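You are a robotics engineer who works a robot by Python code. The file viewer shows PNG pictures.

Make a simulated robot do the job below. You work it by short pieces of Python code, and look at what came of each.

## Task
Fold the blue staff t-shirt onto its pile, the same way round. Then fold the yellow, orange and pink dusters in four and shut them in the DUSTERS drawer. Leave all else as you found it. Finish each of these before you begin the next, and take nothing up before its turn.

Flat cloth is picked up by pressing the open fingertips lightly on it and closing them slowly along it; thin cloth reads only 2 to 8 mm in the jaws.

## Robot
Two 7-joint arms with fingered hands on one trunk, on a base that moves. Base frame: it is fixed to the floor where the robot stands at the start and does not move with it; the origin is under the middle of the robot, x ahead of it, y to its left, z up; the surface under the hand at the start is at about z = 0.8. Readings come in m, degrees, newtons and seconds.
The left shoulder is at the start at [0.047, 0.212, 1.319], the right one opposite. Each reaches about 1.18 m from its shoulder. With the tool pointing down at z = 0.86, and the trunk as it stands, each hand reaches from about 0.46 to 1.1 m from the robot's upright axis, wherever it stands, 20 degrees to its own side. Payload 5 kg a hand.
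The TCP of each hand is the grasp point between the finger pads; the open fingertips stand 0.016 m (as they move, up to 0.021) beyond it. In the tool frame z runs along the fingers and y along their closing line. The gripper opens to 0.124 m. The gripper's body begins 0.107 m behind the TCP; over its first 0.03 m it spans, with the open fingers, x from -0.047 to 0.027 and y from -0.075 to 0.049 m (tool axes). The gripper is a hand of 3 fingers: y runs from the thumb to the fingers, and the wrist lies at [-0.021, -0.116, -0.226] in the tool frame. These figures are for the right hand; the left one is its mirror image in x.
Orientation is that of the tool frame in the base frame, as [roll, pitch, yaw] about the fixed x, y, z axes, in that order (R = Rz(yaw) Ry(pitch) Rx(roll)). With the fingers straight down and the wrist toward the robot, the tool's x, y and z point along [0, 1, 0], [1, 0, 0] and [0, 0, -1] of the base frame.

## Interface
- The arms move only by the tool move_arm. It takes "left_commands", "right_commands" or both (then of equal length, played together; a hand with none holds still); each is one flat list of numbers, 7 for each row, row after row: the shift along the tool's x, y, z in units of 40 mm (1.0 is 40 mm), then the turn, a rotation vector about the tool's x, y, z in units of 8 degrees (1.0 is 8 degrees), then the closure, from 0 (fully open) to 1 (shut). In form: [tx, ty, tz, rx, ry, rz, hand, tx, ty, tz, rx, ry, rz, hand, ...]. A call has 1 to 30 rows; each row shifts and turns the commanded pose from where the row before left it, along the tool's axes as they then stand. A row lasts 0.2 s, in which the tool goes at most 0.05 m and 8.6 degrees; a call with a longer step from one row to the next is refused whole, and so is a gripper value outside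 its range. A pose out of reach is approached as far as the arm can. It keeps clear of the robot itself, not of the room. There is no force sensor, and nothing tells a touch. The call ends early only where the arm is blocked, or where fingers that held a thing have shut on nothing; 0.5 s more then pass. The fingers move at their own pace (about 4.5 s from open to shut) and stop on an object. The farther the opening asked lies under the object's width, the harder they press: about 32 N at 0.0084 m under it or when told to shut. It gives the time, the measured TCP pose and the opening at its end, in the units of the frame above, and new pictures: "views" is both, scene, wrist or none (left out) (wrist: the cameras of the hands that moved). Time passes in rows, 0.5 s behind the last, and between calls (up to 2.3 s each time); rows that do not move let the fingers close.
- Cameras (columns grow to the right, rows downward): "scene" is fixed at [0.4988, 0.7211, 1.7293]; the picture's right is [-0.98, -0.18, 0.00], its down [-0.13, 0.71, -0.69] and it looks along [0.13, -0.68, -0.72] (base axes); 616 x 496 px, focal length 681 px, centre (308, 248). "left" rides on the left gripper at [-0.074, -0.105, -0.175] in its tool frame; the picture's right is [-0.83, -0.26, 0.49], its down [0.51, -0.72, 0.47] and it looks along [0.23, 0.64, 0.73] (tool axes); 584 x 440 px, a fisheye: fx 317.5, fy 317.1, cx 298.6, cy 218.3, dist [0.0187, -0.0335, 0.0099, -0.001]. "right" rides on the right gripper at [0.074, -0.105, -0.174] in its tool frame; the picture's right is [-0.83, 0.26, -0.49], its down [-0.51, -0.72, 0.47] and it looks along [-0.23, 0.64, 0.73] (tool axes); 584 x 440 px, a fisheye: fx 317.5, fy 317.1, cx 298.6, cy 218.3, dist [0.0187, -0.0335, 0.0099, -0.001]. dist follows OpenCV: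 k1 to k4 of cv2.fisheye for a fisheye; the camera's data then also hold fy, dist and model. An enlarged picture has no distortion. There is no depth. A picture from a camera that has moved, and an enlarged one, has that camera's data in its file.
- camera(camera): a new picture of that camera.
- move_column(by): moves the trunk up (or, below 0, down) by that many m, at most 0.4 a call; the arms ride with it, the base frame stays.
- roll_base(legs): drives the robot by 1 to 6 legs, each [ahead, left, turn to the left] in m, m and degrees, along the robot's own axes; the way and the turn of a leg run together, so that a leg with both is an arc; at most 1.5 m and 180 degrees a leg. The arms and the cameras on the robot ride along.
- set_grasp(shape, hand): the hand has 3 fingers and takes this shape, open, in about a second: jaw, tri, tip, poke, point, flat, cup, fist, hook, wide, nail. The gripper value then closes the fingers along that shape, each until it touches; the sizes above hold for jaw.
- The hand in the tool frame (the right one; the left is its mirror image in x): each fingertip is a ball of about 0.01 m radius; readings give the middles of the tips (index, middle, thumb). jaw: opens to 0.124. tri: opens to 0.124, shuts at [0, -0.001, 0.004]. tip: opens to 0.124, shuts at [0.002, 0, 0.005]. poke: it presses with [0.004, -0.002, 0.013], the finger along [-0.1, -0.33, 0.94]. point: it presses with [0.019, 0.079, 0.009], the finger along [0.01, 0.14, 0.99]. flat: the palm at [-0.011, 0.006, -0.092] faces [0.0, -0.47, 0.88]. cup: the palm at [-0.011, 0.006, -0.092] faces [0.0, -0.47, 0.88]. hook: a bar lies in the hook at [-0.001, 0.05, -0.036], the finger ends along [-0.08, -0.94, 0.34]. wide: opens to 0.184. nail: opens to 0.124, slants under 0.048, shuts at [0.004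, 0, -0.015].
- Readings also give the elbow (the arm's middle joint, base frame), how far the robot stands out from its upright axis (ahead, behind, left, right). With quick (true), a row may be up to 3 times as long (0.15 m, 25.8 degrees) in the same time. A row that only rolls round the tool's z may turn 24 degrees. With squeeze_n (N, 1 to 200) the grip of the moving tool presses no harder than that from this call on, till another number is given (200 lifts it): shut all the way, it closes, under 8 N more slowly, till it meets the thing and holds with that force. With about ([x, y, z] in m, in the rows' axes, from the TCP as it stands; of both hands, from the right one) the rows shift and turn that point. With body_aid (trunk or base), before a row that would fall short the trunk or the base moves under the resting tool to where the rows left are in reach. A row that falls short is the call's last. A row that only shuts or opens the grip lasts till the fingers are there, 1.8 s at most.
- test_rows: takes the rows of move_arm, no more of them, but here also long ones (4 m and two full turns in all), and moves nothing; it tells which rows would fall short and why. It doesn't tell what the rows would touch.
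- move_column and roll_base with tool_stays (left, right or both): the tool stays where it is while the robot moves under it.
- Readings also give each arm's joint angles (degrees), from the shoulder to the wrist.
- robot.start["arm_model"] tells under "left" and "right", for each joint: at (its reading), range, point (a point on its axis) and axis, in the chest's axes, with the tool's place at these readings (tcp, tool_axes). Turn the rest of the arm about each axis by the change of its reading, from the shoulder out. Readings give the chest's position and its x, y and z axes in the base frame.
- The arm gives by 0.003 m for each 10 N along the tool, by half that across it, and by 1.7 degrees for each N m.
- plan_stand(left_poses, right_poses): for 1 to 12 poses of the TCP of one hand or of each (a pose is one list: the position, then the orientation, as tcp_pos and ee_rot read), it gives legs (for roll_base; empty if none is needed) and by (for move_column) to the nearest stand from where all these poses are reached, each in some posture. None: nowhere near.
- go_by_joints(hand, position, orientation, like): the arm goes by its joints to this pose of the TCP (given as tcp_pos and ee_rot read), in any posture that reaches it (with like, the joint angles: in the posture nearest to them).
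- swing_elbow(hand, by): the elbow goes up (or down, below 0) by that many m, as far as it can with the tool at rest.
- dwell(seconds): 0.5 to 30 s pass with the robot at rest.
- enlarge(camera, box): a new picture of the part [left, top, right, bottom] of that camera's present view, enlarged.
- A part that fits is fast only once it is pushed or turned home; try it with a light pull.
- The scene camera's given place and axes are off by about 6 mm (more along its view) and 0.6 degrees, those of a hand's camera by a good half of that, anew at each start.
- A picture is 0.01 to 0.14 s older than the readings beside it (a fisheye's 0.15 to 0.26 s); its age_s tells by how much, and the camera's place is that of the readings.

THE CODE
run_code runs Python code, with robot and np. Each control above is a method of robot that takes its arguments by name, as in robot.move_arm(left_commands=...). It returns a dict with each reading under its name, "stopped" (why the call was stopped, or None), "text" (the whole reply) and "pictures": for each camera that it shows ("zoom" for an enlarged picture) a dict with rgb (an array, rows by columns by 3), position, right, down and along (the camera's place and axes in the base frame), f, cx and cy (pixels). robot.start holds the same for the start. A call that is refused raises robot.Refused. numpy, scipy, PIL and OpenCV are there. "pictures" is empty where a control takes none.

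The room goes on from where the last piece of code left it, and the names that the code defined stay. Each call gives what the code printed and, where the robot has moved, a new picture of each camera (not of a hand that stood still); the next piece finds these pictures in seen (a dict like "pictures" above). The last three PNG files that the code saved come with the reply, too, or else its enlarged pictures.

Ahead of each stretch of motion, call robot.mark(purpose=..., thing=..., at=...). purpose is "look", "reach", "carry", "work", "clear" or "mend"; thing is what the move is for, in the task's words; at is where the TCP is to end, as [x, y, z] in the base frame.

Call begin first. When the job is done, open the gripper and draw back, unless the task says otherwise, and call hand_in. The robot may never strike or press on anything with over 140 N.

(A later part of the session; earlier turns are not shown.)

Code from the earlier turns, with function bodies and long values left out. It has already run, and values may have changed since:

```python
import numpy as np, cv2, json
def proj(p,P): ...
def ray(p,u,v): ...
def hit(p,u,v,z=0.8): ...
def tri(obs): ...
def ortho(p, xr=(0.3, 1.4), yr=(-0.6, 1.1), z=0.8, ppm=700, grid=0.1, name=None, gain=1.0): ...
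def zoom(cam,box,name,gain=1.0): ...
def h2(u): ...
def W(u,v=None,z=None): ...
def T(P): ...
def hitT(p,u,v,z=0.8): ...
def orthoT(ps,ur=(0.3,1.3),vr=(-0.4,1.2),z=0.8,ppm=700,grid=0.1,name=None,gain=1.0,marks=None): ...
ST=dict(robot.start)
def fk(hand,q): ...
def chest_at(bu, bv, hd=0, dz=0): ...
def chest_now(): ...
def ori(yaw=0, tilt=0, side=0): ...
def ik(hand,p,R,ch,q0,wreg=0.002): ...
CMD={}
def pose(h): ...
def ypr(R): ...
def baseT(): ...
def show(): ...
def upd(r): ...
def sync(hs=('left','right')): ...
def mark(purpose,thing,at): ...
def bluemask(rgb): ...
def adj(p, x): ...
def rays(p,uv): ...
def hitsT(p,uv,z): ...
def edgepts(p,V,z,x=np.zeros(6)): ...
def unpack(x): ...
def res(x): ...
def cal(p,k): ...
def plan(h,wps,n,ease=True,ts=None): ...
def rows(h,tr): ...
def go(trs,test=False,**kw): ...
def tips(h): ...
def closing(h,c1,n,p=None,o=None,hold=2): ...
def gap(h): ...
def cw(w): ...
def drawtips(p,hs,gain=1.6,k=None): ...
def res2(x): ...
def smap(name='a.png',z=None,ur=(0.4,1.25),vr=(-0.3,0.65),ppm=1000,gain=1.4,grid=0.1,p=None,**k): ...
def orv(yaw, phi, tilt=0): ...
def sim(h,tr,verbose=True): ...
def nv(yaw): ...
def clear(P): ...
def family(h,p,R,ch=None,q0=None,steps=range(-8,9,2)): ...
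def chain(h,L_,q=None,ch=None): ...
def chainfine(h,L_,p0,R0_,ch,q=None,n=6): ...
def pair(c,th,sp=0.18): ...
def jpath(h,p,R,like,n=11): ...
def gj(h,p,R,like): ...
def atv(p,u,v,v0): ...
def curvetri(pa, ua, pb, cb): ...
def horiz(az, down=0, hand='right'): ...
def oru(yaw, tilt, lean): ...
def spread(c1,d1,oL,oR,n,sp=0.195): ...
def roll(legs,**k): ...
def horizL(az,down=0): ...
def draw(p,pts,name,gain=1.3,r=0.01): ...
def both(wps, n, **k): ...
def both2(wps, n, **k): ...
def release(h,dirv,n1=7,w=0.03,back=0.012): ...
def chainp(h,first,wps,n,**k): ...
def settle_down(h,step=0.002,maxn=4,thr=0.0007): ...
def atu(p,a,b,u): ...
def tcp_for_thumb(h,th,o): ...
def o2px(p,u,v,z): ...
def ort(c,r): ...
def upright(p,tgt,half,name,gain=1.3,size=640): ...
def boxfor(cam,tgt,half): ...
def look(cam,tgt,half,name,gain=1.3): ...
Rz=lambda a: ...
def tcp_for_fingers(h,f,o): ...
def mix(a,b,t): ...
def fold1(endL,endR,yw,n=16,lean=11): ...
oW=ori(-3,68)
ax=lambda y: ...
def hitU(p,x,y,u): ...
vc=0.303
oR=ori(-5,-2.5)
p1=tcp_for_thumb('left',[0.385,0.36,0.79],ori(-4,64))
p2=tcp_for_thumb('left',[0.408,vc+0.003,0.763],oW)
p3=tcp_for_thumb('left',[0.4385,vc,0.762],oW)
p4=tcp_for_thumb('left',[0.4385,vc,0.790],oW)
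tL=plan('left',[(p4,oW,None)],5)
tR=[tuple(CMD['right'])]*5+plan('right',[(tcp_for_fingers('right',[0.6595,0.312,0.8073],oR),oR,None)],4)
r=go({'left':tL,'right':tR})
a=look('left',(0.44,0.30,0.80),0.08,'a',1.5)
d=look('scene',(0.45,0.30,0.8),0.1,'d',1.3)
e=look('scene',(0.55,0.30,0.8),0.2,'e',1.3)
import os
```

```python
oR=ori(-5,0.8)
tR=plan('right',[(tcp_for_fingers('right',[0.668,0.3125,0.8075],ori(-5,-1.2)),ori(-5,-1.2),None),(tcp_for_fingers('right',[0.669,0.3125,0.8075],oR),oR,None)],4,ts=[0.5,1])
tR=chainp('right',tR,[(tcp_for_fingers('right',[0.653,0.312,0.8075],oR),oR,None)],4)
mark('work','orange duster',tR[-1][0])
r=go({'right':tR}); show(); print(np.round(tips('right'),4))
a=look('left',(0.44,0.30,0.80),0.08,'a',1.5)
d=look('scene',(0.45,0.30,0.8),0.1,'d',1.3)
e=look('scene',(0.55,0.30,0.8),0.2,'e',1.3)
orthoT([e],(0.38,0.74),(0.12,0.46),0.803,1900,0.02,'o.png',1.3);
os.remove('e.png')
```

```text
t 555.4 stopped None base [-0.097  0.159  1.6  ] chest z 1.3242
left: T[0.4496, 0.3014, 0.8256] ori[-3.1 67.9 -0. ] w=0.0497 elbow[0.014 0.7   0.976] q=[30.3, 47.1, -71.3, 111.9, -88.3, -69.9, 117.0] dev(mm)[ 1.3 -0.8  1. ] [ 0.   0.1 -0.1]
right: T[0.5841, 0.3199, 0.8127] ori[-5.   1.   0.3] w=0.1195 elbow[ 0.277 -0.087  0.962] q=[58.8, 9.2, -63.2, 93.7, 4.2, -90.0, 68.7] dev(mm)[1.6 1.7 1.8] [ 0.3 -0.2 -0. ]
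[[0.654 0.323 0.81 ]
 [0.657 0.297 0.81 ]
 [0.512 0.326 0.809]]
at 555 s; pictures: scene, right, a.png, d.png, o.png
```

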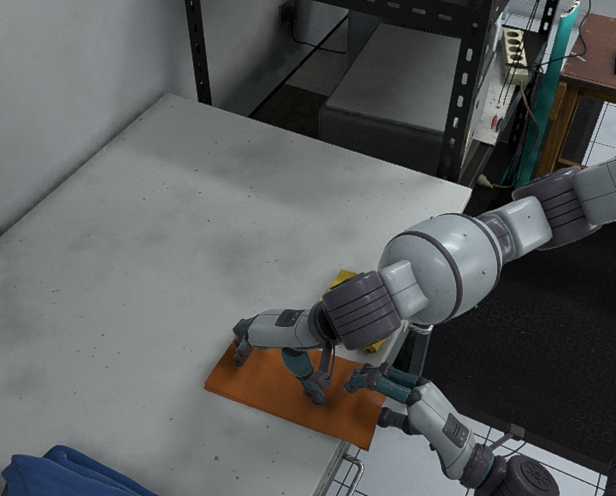

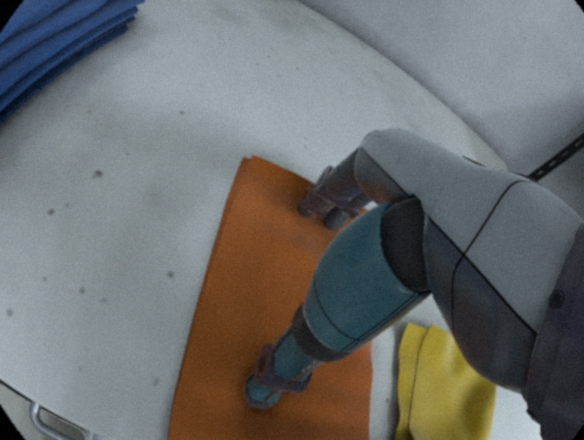

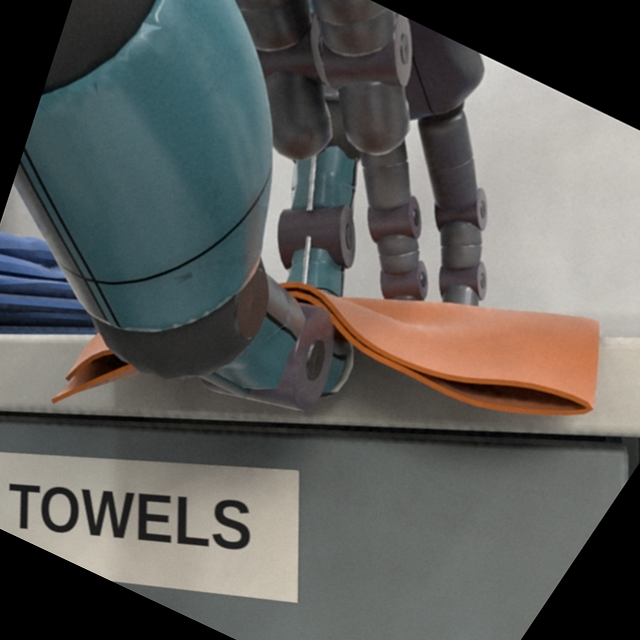

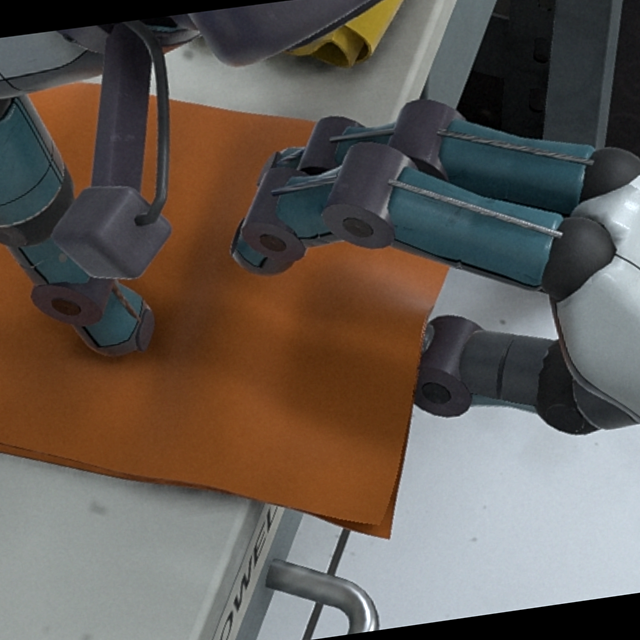

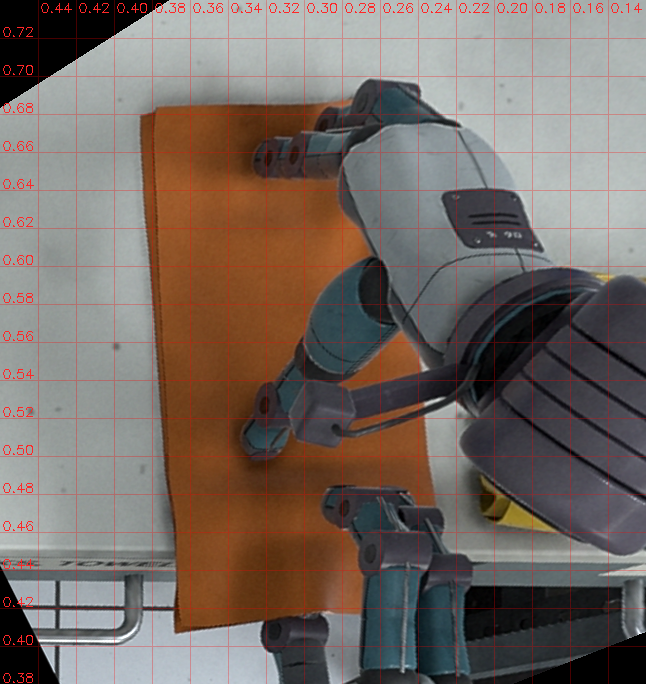

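```python
Pp=np.array([0.4385,vc,0.807])
mark('work','orange duster',Pp)
tL=closing('left',1.0,10,p=Pp,hold=3)
r=go({'left':tL}); show(); print(gap('left'),np.round(tips('left'),4))
a=look('left',(0.44,0.30,0.80),0.08,'a',1.5)
d=look('scene',(0.45,0.30,0.8),0.1,'d',1.3)
# plan next
tR=plan('right',[((0.585,0.31,0.845),ori(-5,1),None),((0.53,0.16,0.895),ori(0,6),None),((0.41,0.13,0.89),ori(8,12),None)],16)
tL=[tuple(CMD['left'])]*6+plan('left',[((0.43,vc,0.87),ori(-3,48),None),((0.424,vc+0.002,0.935),ori(-3,22),None)],14)
go({'left':tL,'right':tR},test=True);
```

```text
t 558.6 stopped None base [-0.097  0.159  1.6  ] chest z 1.3242
left: T[0.4395, 0.3018, 0.8087] ori[-3.1 67.9 -0. ] w=0.0 elbow[0.008 0.696 0.971] q=[29.2, 46.5, -71.8, 110.1, -90.1, -70.8, 118.6] dev(mm)[ 1.  -1.2  1.7] [ 0.   0.1 -0.1]
right: T[0.5837, 0.3193, 0.8132] ori[-5.1  1.   0.2] w=0.118 elbow[ 0.277 -0.087  0.962] q=[58.8, 9.2, -63.2, 93.8, 4.2, -90.2, 68.7] dev(mm)[1.3 1.1 2.3] [ 0.2 -0.2 -0.1]
[0.018 0.022] [[0.446 0.292 0.81 ]
 [0.445 0.318 0.812]
 [0.439 0.304 0.797]]
left ik worst 0.0123 end q [ 33.  49. -47. 141.  -6. -76.  61.] elbow [0.039 0.717 1.   ] wrist [0.244 0.335 1.094] clear: table 0.252 side table 0.1 rack 0.684 max v 0.75
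right ik worst 0.0001 end q [ 46.  40. -63. 137.  -2. -88.  66.] elbow [ 0.156 -0.333  0.983] wrist [0.254 0.087 1.086] clear: table 0.216 side table 0.37 rack 0.247 max v 0.305
left max step 0.012 4.2
right max step 0.032 2.0
every row is in reach
left fingertips at the last pose, as now bent (base frame): [[0.495, 0.164, 0.933], [0.503, 0.187, 0.935], [0.485, 0.18, 0.929]]
right fingertips at the last pose, as now bent (base frame): [[0.501, 0.013, 0.899], [0.499, -0.013, 0.898], [0.365, 0.024, 0.872]]
at 561 s; pictures: scene, right, left, a.png, d.png
```

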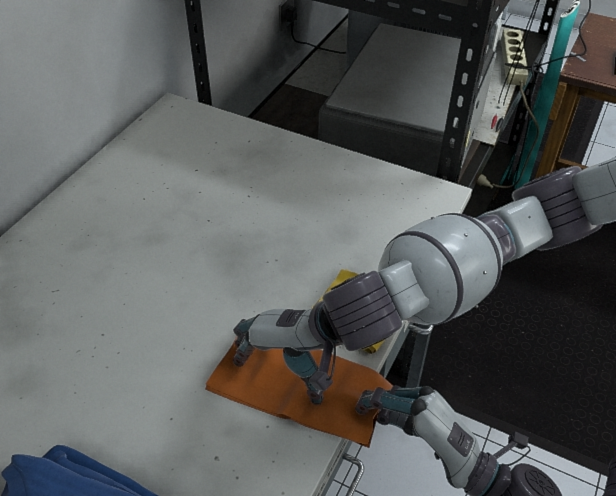

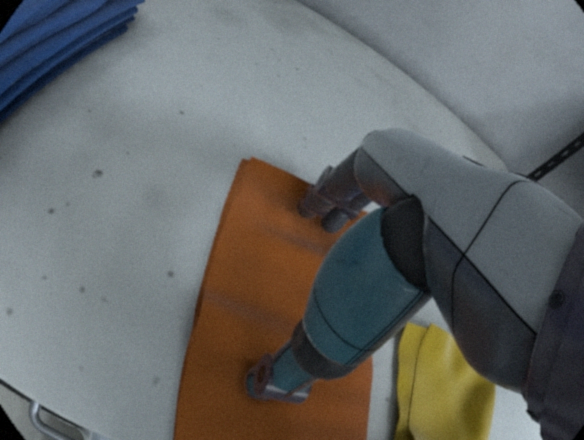

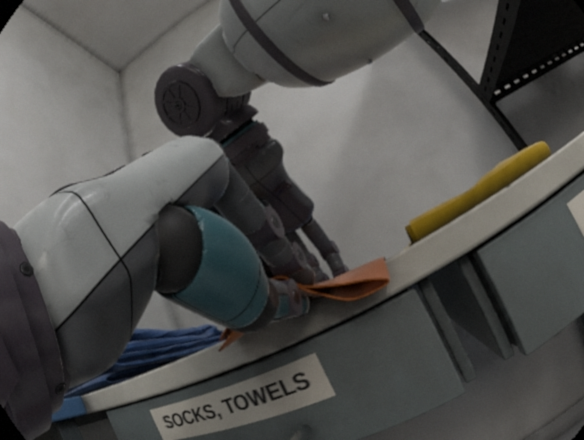

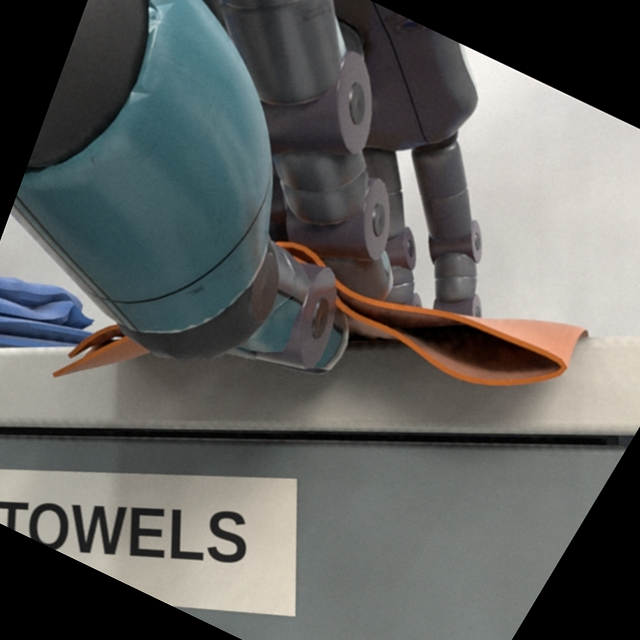

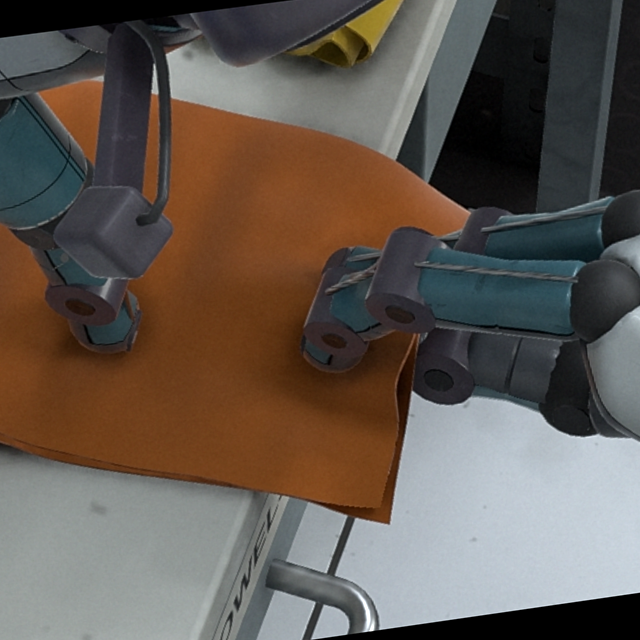

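```python
mark('work','orange duster',tL[-1][0])
r=go({'left':tL,'right':tR}); show(); print(gap('left'))
e=look('scene',(0.52,0.30,0.84),0.17,'e',1.3)
b=look('right',(0.48,0.30,0.85),0.14,'b',1.4)
orthoT([e],(0.38,0.74),(0.12,0.46),0.803,1900,0.02,'o.png',1.3);
```

```text
t 566.3 stopped None base [-0.097  0.159  1.6  ] chest z 1.3241
left: T[0.4244, 0.3034, 0.9367] ori[-3.2 22.2  0.1] w=0.0 elbow[0.084 0.75  1.059] q=[46.0, 55.2, -61.5, 142.9, -6.6, -78.2, 72.3] dev(mm)[ 0.4 -1.6  1.7] [ 0.1 -0.2 -0.2]
right: T[0.4103, 0.1315, 0.8884] ori[ 8.  12.  -0.1] w=0.1185 elbow[ 0.157 -0.331  0.982] q=[46.2, 40.3, -63.5, 137.4, -1.9, -88.3, 65.8] dev(mm)[ 0.3  1.5 -1.6] [-0.1 -0.  -0. ]
[0.018 0.02 ]
at 568 s; pictures: scene, right, left, e.png, b.png, o.png
```

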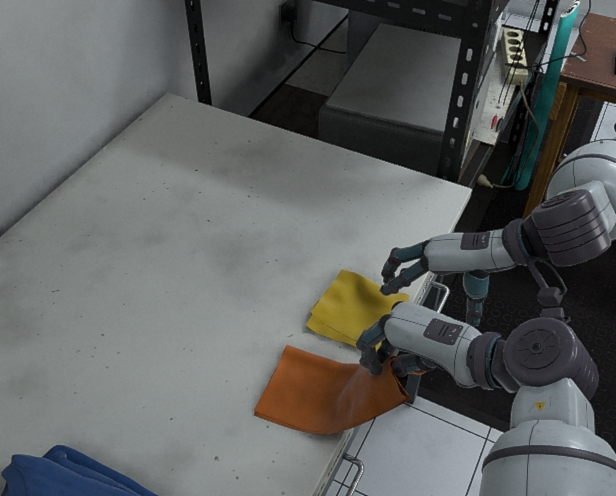

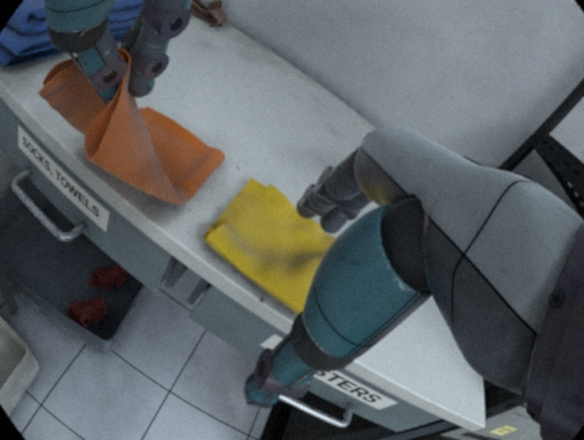

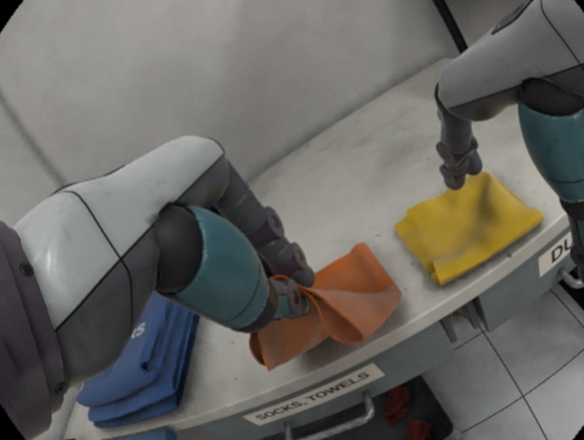

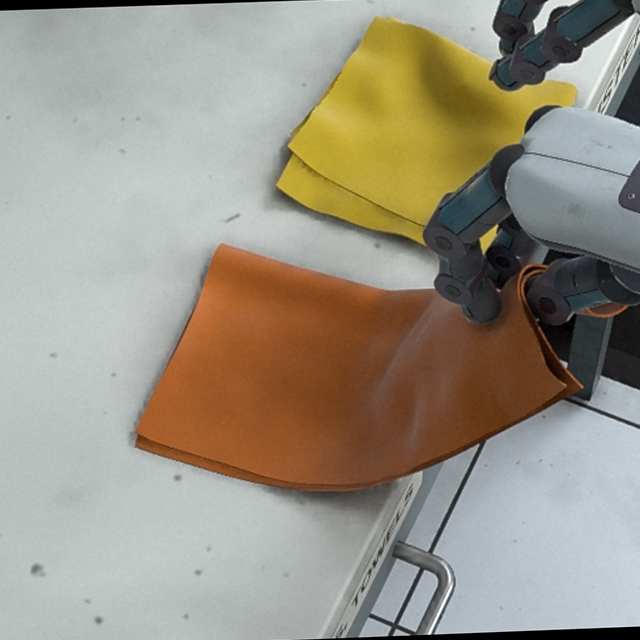

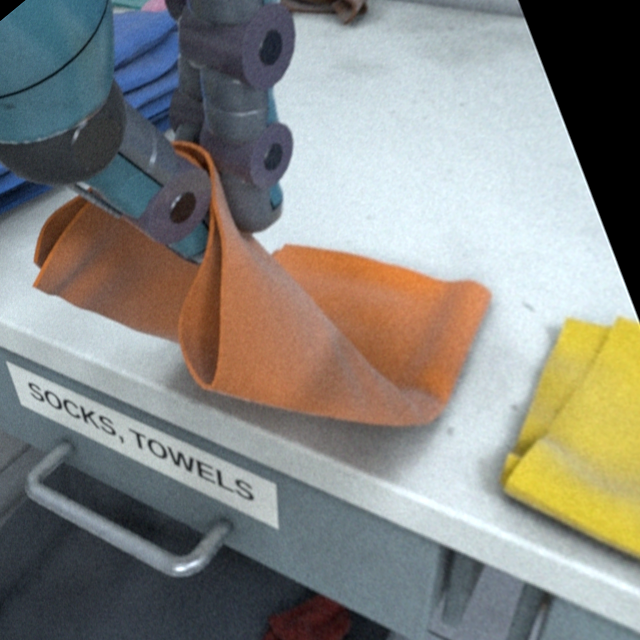

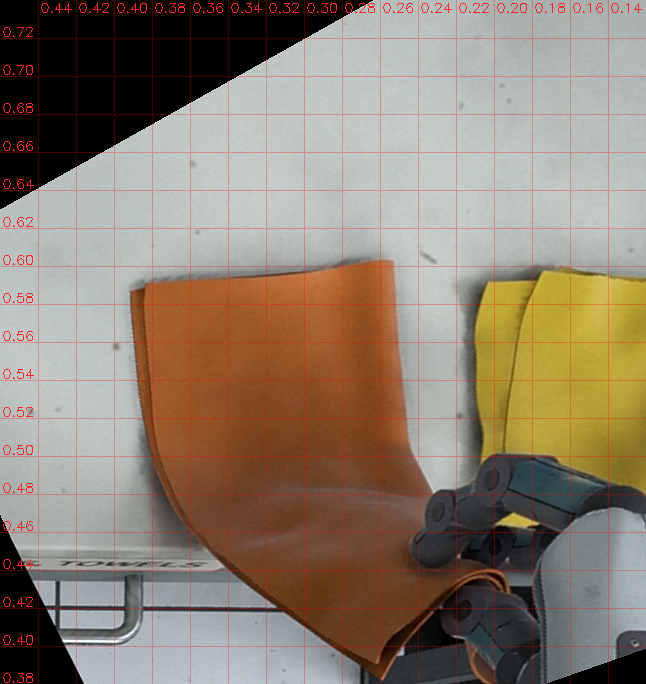

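```python
tL=plan('left',[((0.49,0.311,0.932),ori(0,-16),None),((0.548,0.317,0.892),ori(4,-46),None),((0.577,0.320,0.845),ori(6,-60),None)],20)
oP=ori(4,12)
Ph=tcp_for_fingers('right',[0.475,0.312,0.865],oP)
tR=[tuple(CMD['right'])]*14+plan('right',[((Ph[0]-0.012,0.23,0.875),ori(6,12),None),(Ph,oP,None)],11)
r=go({'left':tL,'right':tR},test=True)
```

```text
left ik worst 0.009 end q [  71.   23.  -52.   66.   65. -111.   38.] elbow [0.31  0.544 1.06 ] wrist [0.711 0.356 1.058] clear: table 0.258 side table 0.24 rack 0.639 max v 0.739
right ik worst 0.0002 end q [ 48.  16. -72. 122. -14. -99.  68.] elbow [ 0.198 -0.143  0.912] wrist [0.247 0.275 1.052] clear: table 0.267 side table 0.396 rack 0.313 max v 0.275
left max step 0.013 5.3
right max step 0.021 0.5
every row is in reach
left fingertips at the last pose, as now bent (base frame): [[0.639, 0.139, 0.839], [0.645, 0.161, 0.839], [0.635, 0.151, 0.853]]
right fingertips at the last pose, as now bent (base frame): [[0.545, 0.179, 0.864], [0.541, 0.156, 0.864], [0.407, 0.2, 0.837]]
at 571 s; pictures: scene
```

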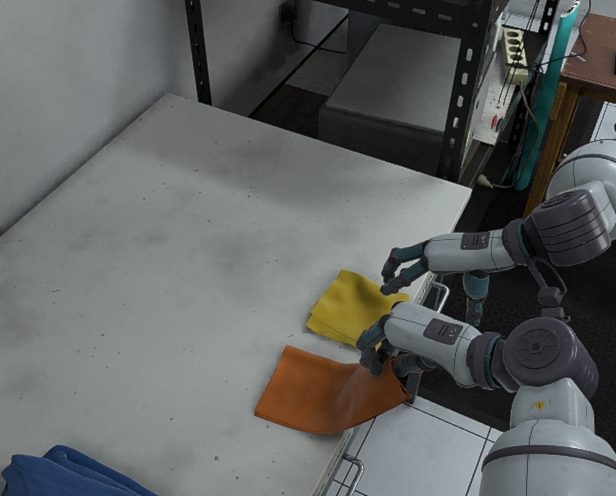

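```python
mark('work','orange duster',tL[-1][0])
r=go({'left':tL,'right':tR}); show(); print(gap('left'))
e=look('scene',(0.53,0.32,0.82),0.13,'e',1.3)
b=look('right',(0.53,0.32,0.82),0.13,'b',1.4)
a=look('left',(0.53,0.32,0.82),0.13,'a',1.4)
```

```text
t 577.3 stopped None base [-0.097  0.159  1.6  ] chest z 1.3243
left: T[0.578, 0.3192, 0.8469] ori[  5.7 -60.   -0.2] w=0.0 elbow[0.324 0.564 1.097] q=[77.0, 26.1, -64.0, 66.1, 74.6, -105.4, 39.9] dev(mm)[ 1.  -0.8  1.9] [-0.1 -0.  -0.1]
right: T[0.4056, 0.3082, 0.854] ori[ 3.8 12.2 -0.1] w=0.1185 elbow[ 0.195 -0.141  0.911] q=[47.5, 15.6, -71.8, 121.5, -14.5, -98.7, 67.9] dev(mm)[ 0.2  1.1 -1.2] [-0.1 -0.2 -0.2]
[0.018 0.019]
at 579 s; pictures: scene, right, left, e.png, b.png, a.png
```

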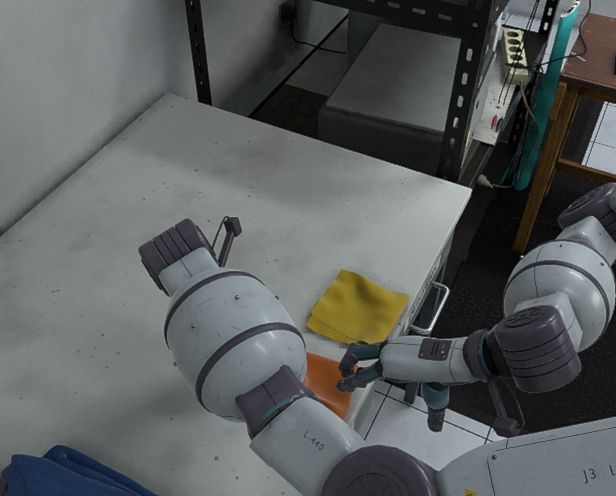

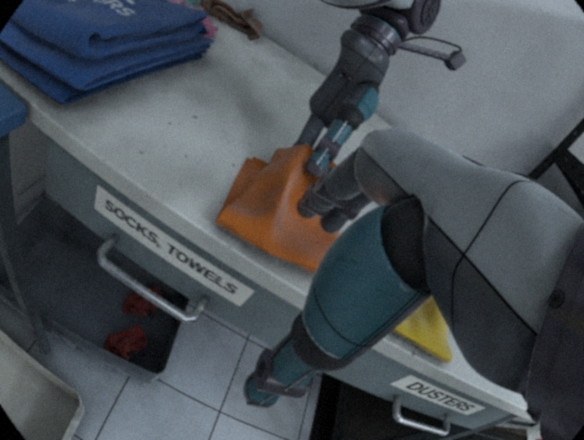

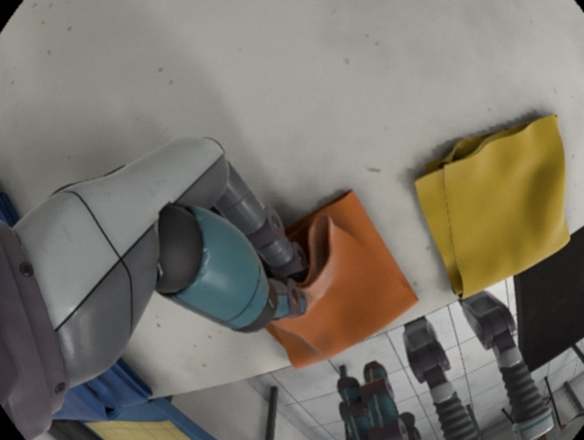

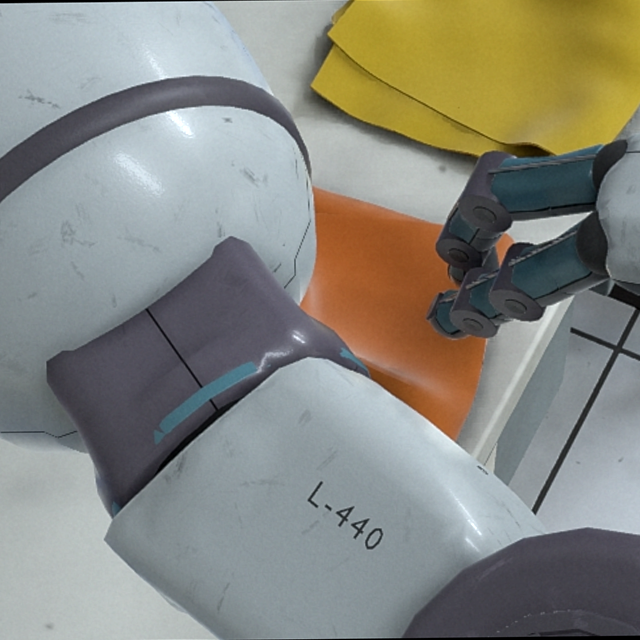

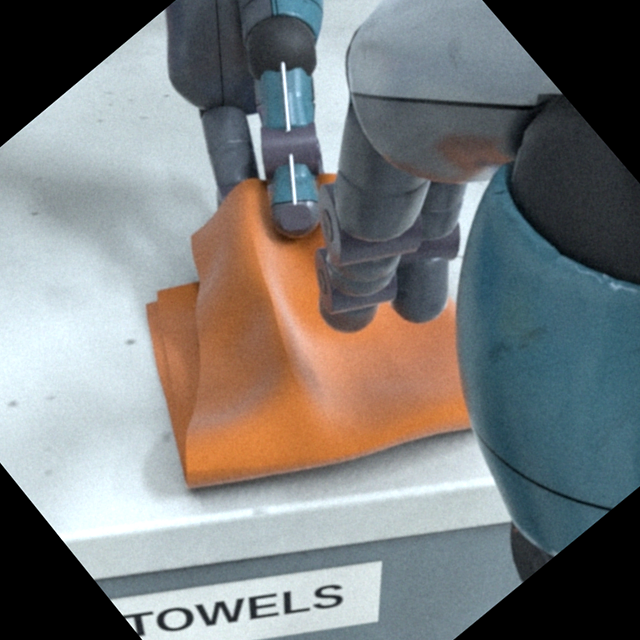

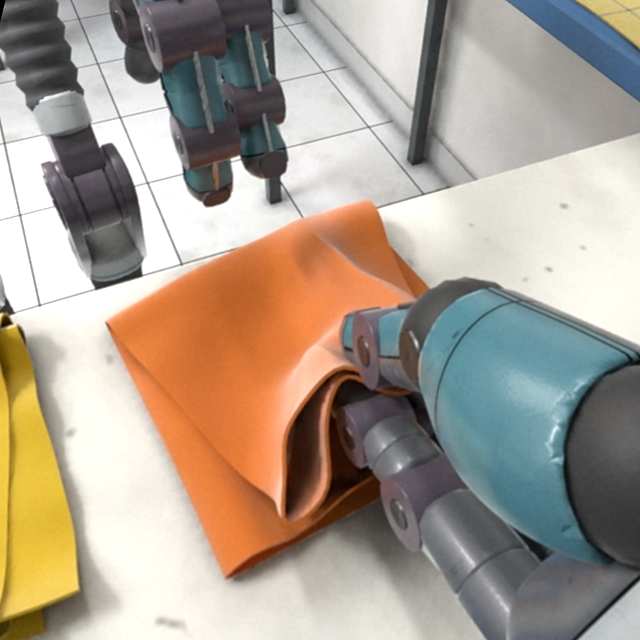

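```python
for p_,xy in((a,(228,577)),(a,(108,322)),(a,(372,203)),(b,(147,305)),(b,(188,487))): print(hitT(p_,*xy,0.804).round(3))
tL=plan('left',[((0.580,0.320,0.831),ori(6,-60),None)],7)
Pq=tcp_for_fingers('right',[0.492,0.314,0.8115],oP)
tR=plan('right',[(Pq+[-0.002,0,0.02],oP,None),(Pq,oP,None)],9,ts=[0.5,1])
mark('work','orange duster',Pq)
r=go({'left':tL,'right':tR}); show(); print(np.round(tips('right'),4))
b=look('right',(0.53,0.32,0.82),0.11,'b',1.4)
a=look('left',(0.53,0.32,0.82),0.12,'a',1.4)
```

```text
[0.606 0.253 0.804]
[0.481 0.24  0.804]
[0.458 0.381 0.804]
[0.58  0.391 0.804]
[0.462 0.378 0.804]
t 581.2 stopped None base [-0.097  0.159  1.6  ] chest z 1.3247
left: T[0.5808, 0.3195, 0.8324] ori[  5.7 -60.   -0.2] w=0.0 elbow[0.324 0.558 1.093] q=[76.6, 25.3, -64.4, 64.0, 73.9, -104.3, 38.6] dev(mm)[ 0.8 -0.5  1.4] [-0.1 -0.  -0.1]
right: T[0.4226, 0.3106, 0.8004] ori[ 3.9 12.3 -0.1] w=0.118 elbow[ 0.184 -0.148  0.906] q=[46.0, 16.4, -72.7, 115.2, -15.9, -91.5, 70.4] dev(mm)[ 0.2  1.5 -1.3] [-0.1 -0.3 -0.1]
[[0.492 0.324 0.812]
 [0.494 0.3   0.812]
 [0.352 0.306 0.783]]
at 583 s; pictures: scene, right, left, b.png, a.png
```

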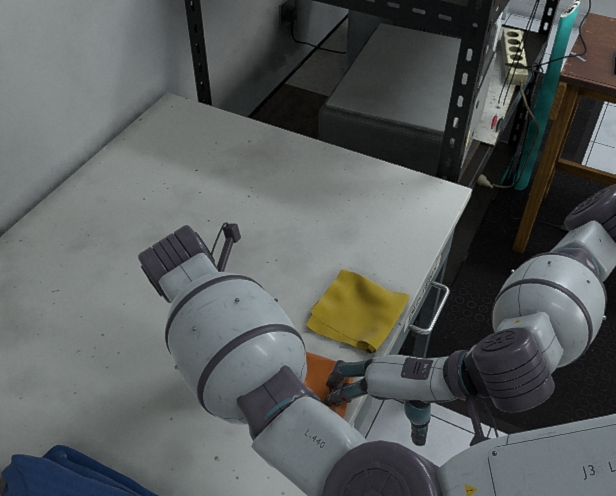

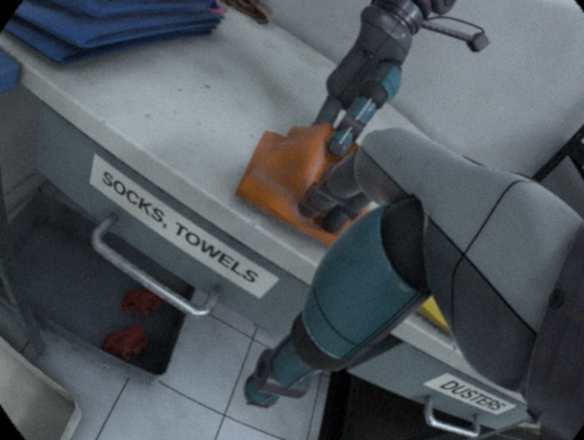

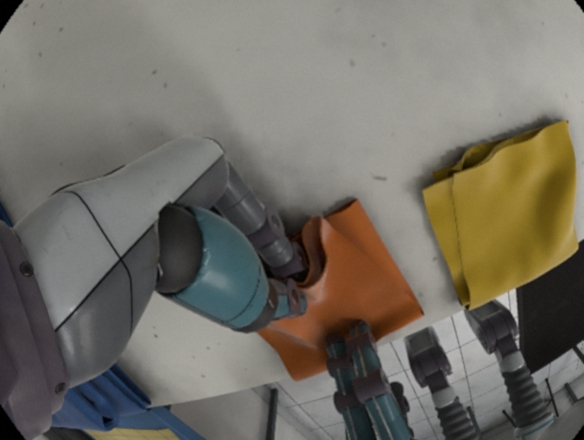

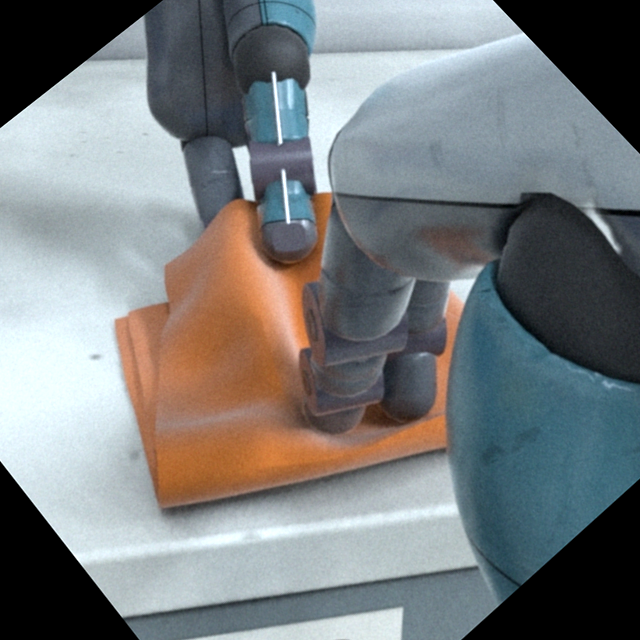

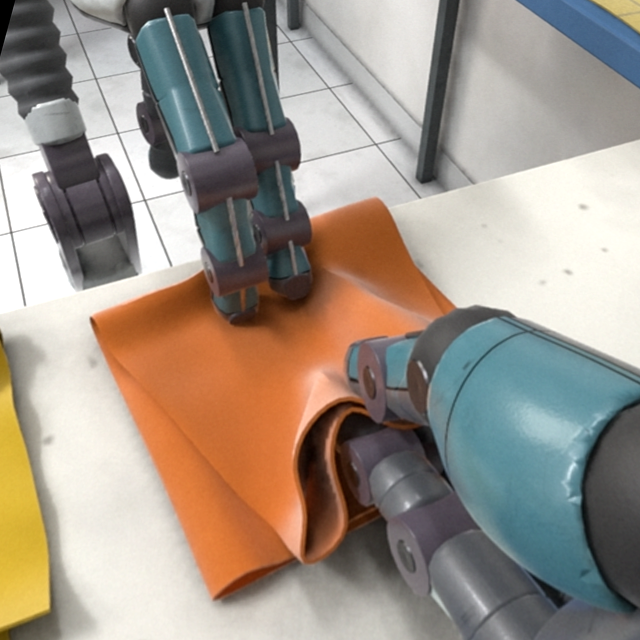

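```python
tR=plan('right',[(CMD['right'][0]-[0,0,0.0035],None,None)],2)
p,R,c=CMD['left']; y=R[:,1]
tL=[(p,R,c)]*2
w=0.044
for i in range(8): tL.append((p-y*w/2*(i+1)/8,R,cw(w)))
p1=tL[-1][0]
tL=chainp('left',tL,[(p1+[0.03,0.002,0.001],None,None),(p1+[0.055,0.005,0.02],ori(6,-56),None)],9)
mark('clear','orange duster',tL[-1][0])
r=go({'left':tL,'right':tR},test=True)
if 'short' not in r['text']:
    r=go({'left':tL,'right':tR}); show(); print(np.round(tips('right'),4),np.round(tips('left'),4))
    b=look('right',(0.53,0.32,0.82),0.11,'b',1.4)
    a=look('left',(0.53,0.32,0.82),0.12,'a',1.4)
```

```text
left ik worst 0.0002 end q [  81.   24.  -64.   61.   73. -104.   37.] elbow [0.344 0.547 1.12 ] wrist [0.743 0.358 1.092] clear: table 0.244 side table 0.29 rack 0.66 max v 0.571
right ik worst 0.0 end q [ 46.  17. -73. 115. -16. -91.  70.] elbow [ 0.183 -0.15   0.906] wrist [0.264 0.277 0.995] clear: table 0.261 side table 0.36 rack 0.339 max v 0.277
left max step 0.008 1.1
right max step 0.002 0.0
every row is in reach
left fingertips at the last pose, as now bent (base frame): [[0.685, 0.13, 0.864], [0.691, 0.153, 0.863], [0.681, 0.143, 0.877]]
right fingertips at the last pose, as now bent (base frame): [[0.563, 0.176, 0.808], [0.559, 0.153, 0.807], [0.423, 0.197, 0.779]]
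t 588.3 stopped None base [-0.097  0.159  1.6  ] chest z 1.3244
left: T[0.6244, 0.3229, 0.8719] ori[  6.2 -55.8   0.4] w=0.0459 elbow[0.344 0.546 1.118] q=[80.6, 23.6, -63.3, 60.8, 71.7, -104.5, 36.8] dev(mm)[ 0.3 -0.9  1.8] [ 0.2 -0.2 -0.1]
right: T[0.4234, 0.3116, 0.8013] ori[ 3.9 13.1  0.4] w=0.1158 elbow[ 0.186 -0.149  0.908] q=[46.4, 16.7, -73.2, 115.3, -16.3, -91.0, 71.3] dev(mm)[1.1 2.5 3.1] [ 0.5 -1.1 -0. ]
[[0.485 0.324 0.809]
 [0.494 0.301 0.812]
 [0.353 0.307 0.783]] [[0.638 0.316 0.842]
 [0.636 0.341 0.843]
 [0.604 0.321 0.897]]
at 590 s; pictures: scene, left, b.png, a.png
```

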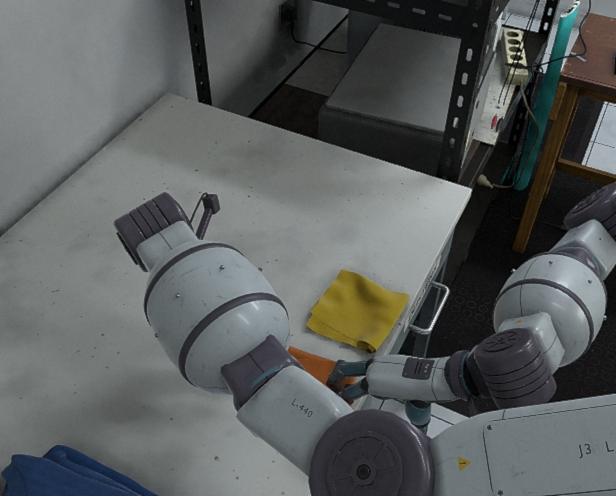

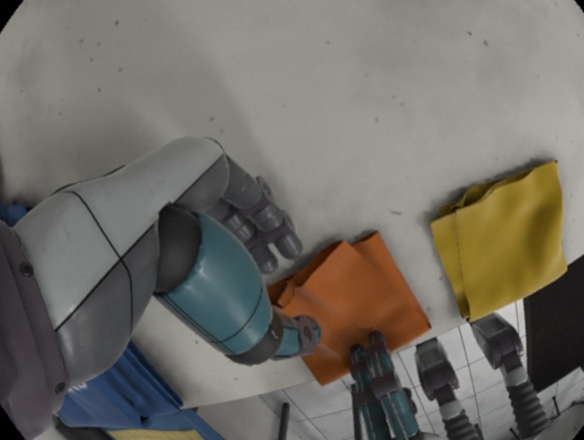

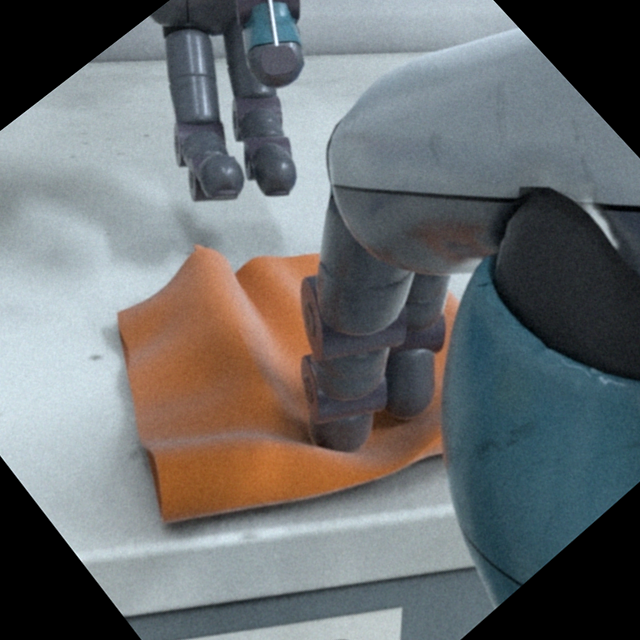

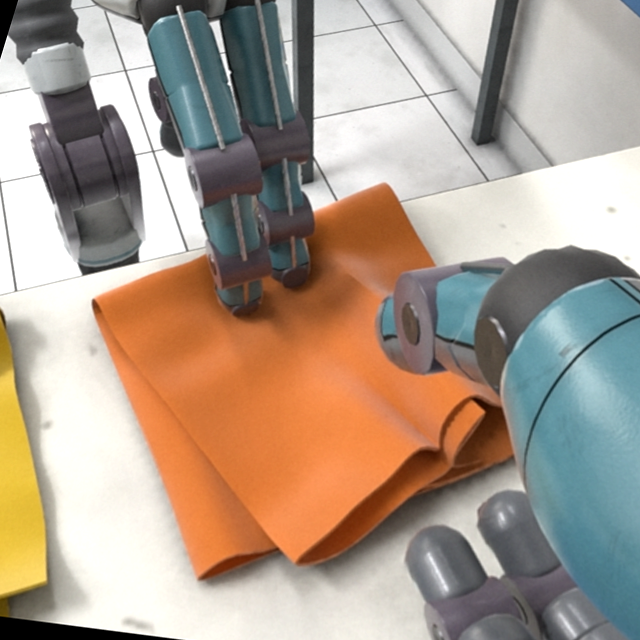

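```python
p,R,c=CMD['right']
oY=ori(0,0)
tR=plan('right',[(p+[-0.002,0,0.035],None,cw(0.066)),((0.46,0.22,0.865),ori(2,5),cw(0.066)),((0.524,0.097,0.845),oY,cw(0.066))],20,ts=[0.25,0.6,1])
tL=plan('left',[((0.66,0.36,0.96),ori(8,-35),cw(0.035)),((0.73,0.50,1.03),ori(12,-2),cw(0.035)),((0.83,0.63,1.0),ori(16,20),cw(0.035))],22)
r=go({'left':tL,'right':tR},test=True)
if 'short' not in r['text']:
    mark('reach','yellow duster',tR[-1][0])
    r=go({'left':tL,'right':tR}); show()
    e=look('scene',(0.53,0.23,0.8),0.2,'e',1.3)
    orthoT([e],(0.40,0.68),(0.0,0.46),0.805,1600,0.02,'o.png',1.3)
    a=look('left',(0.93,0.70,0.82),0.15,'a',1.4)
```

```text
left ik worst 0.0002 end q [ 76.  50. -56.  80.  28. -51.  51.] elbow [0.221 0.727 1.155] wrist [0.645 0.599 1.172] clear: table 0.308 side table 0.323 rack 0.664 max v 0.732
right ik worst 0.0001 end q [ 49.  35. -53. 119.  14. -87.  60.] elbow [ 0.189 -0.298  0.978] wrist [0.408 0.076 1.071] clear: table 0.262 side table 0.363 rack 0.259 max v 0.277
left max step 0.028 5.0
right max step 0.024 1.3
every row is in reach
left fingertips at the last pose, as now bent (base frame): [[1.003, 0.368, 1.008], [1.003, 0.392, 1.008], [0.941, 0.376, 0.988]]
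right fingertips at the last pose, as now bent (base frame): [[0.593, -0.059, 0.837], [0.595, -0.085, 0.838], [0.461, -0.03, 0.841]]
t 597.5 stopped None base [-0.097  0.159  1.6  ] chest z 1.3242
left: T[0.8305, 0.6291, 1.0018] ori[15.7 19.9  0.2] w=0.0355 elbow[0.222 0.727 1.157] q=[76.2, 50.0, -55.8, 79.9, 28.1, -51.0, 50.4] dev(mm)[ 0.5 -0.9  1.8] [ 0.2  0.2 -0.2]
right: T[0.5244, 0.0985, 0.8433] ori[0.2 0.2 0.1] w=0.0655 elbow[ 0.19  -0.298  0.978] q=[49.3, 35.4, -52.9, 118.9, 14.2, -86.5, 59.7] dev(mm)[ 0.4  1.5 -1.7] [ 0.1 -0.2  0.2]
at 598 s; pictures: scene, right, left, e.png, o.png, a.png
```

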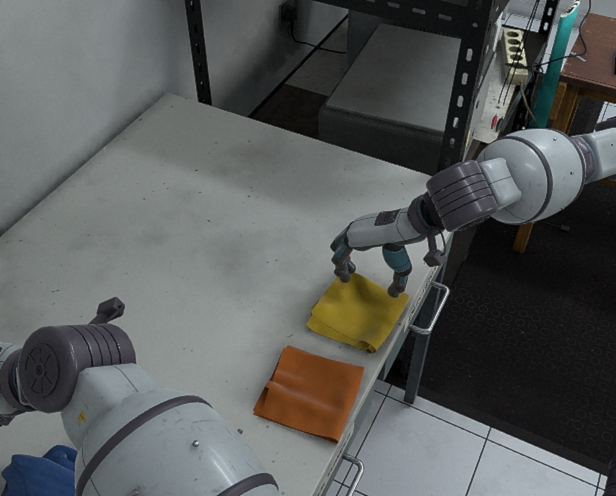

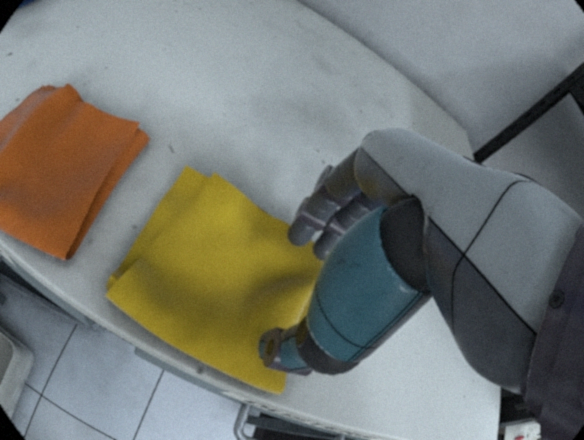

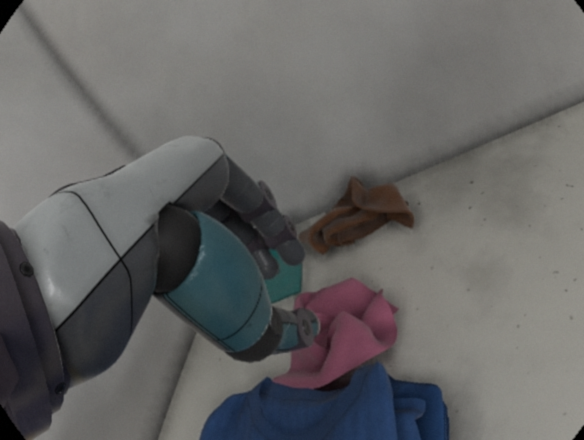

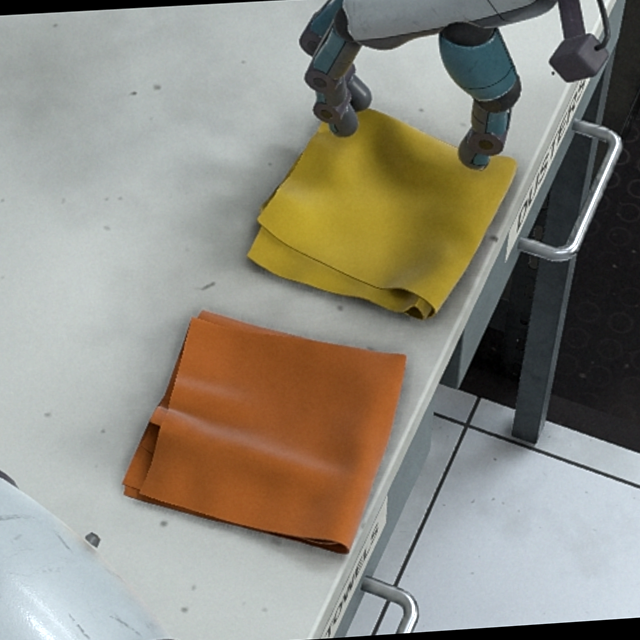

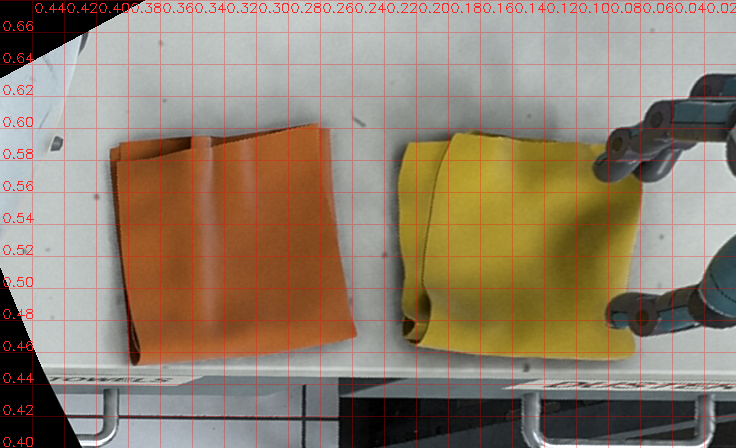

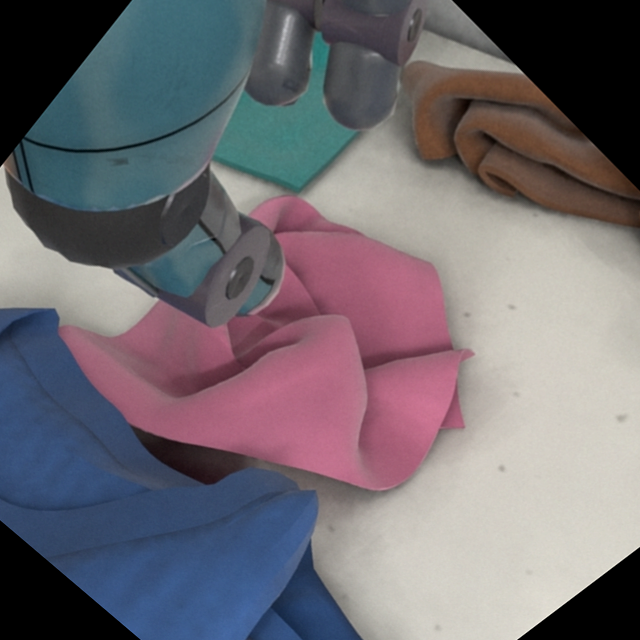

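```python
PK1=a
print(ST['right_fingertips'])
t=np.array(ST['right_fingertips'])
zc=0.8097+t[:,2].mean()
tR=plan('right',[((0.524,0.097,zc),oY,None)],6)
mark('reach','yellow duster',tR[-1][0])
r=go({'right':tR}); show(); print(np.round(tips('right'),4))
for xy in [(472,352),(463,428),(345,318),(60,327),(385,490),(438,268)]:
    print(xy,[hitT(a,*xy,z).round(3).tolist() for z in (0.80,0.82,0.84,0.86)])
a2=look('left',(0.94,0.64,0.82),0.07,'a2',1.5)
```

```text
[[0.0074, 0.0432, 0.0046], [-0.016, 0.0425, 0.0052], [-0.0002, -0.0444, 0.0034]]
t 599.2 stopped None base [-0.097  0.159  1.6  ] chest z 1.3243
left: T[0.8291, 0.629, 1.001] ori[15.7 19.9  0.2] w=0.0355 elbow[0.222 0.727 1.156] q=[76.2, 50.0, -55.8, 80.0, 28.0, -51.0, 50.5] dev(mm)[-0.9 -1.   1. ] [ 0.2  0.2 -0.2]
right: T[0.525, 0.0992, 0.8161] ori[0.2 0.6 0.2] w=0.0652 elbow[ 0.18  -0.297  0.97 ] q=[47.5, 35.0, -53.5, 116.8, 11.9, -83.5, 60.0] dev(mm)[1.  2.2 2. ] [ 0.2 -0.6  0.2]
[[0.568 0.107 0.812]
 [0.567 0.083 0.812]
 [0.481 0.099 0.812]]
(472, 352) [[0.975, 0.642, 0.8], [0.958, 0.634, 0.82], [0.942, 0.626, 0.84], [0.925, 0.618, 0.86]]
(463, 428) [[0.934, 0.62, 0.8], [0.92, 0.613, 0.82], [0.905, 0.607, 0.84], [0.891, 0.6, 0.86]]
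(345, 318) [[0.954, 0.703, 0.8], [0.938, 0.692, 0.82], [0.923, 0.68, 0.84], [0.908, 0.668, 0.86]]
(60, 327) [[0.859, 0.809, 0.8], [0.85, 0.791, 0.82], [0.84, 0.772, 0.84], [0.83, 0.754, 0.86]]
(385, 490) [[0.885, 0.627, 0.8], [0.874, 0.62, 0.82], [0.863, 0.613, 0.84], [0.851, 0.606, 0.86]]
(438, 268) [[1.014, 0.688, 0.8], [0.995, 0.678, 0.82], [0.976, 0.667, 0.84], [0.957, 0.656, 0.86]]
at 599 s; pictures: scene, right, a2.png
```

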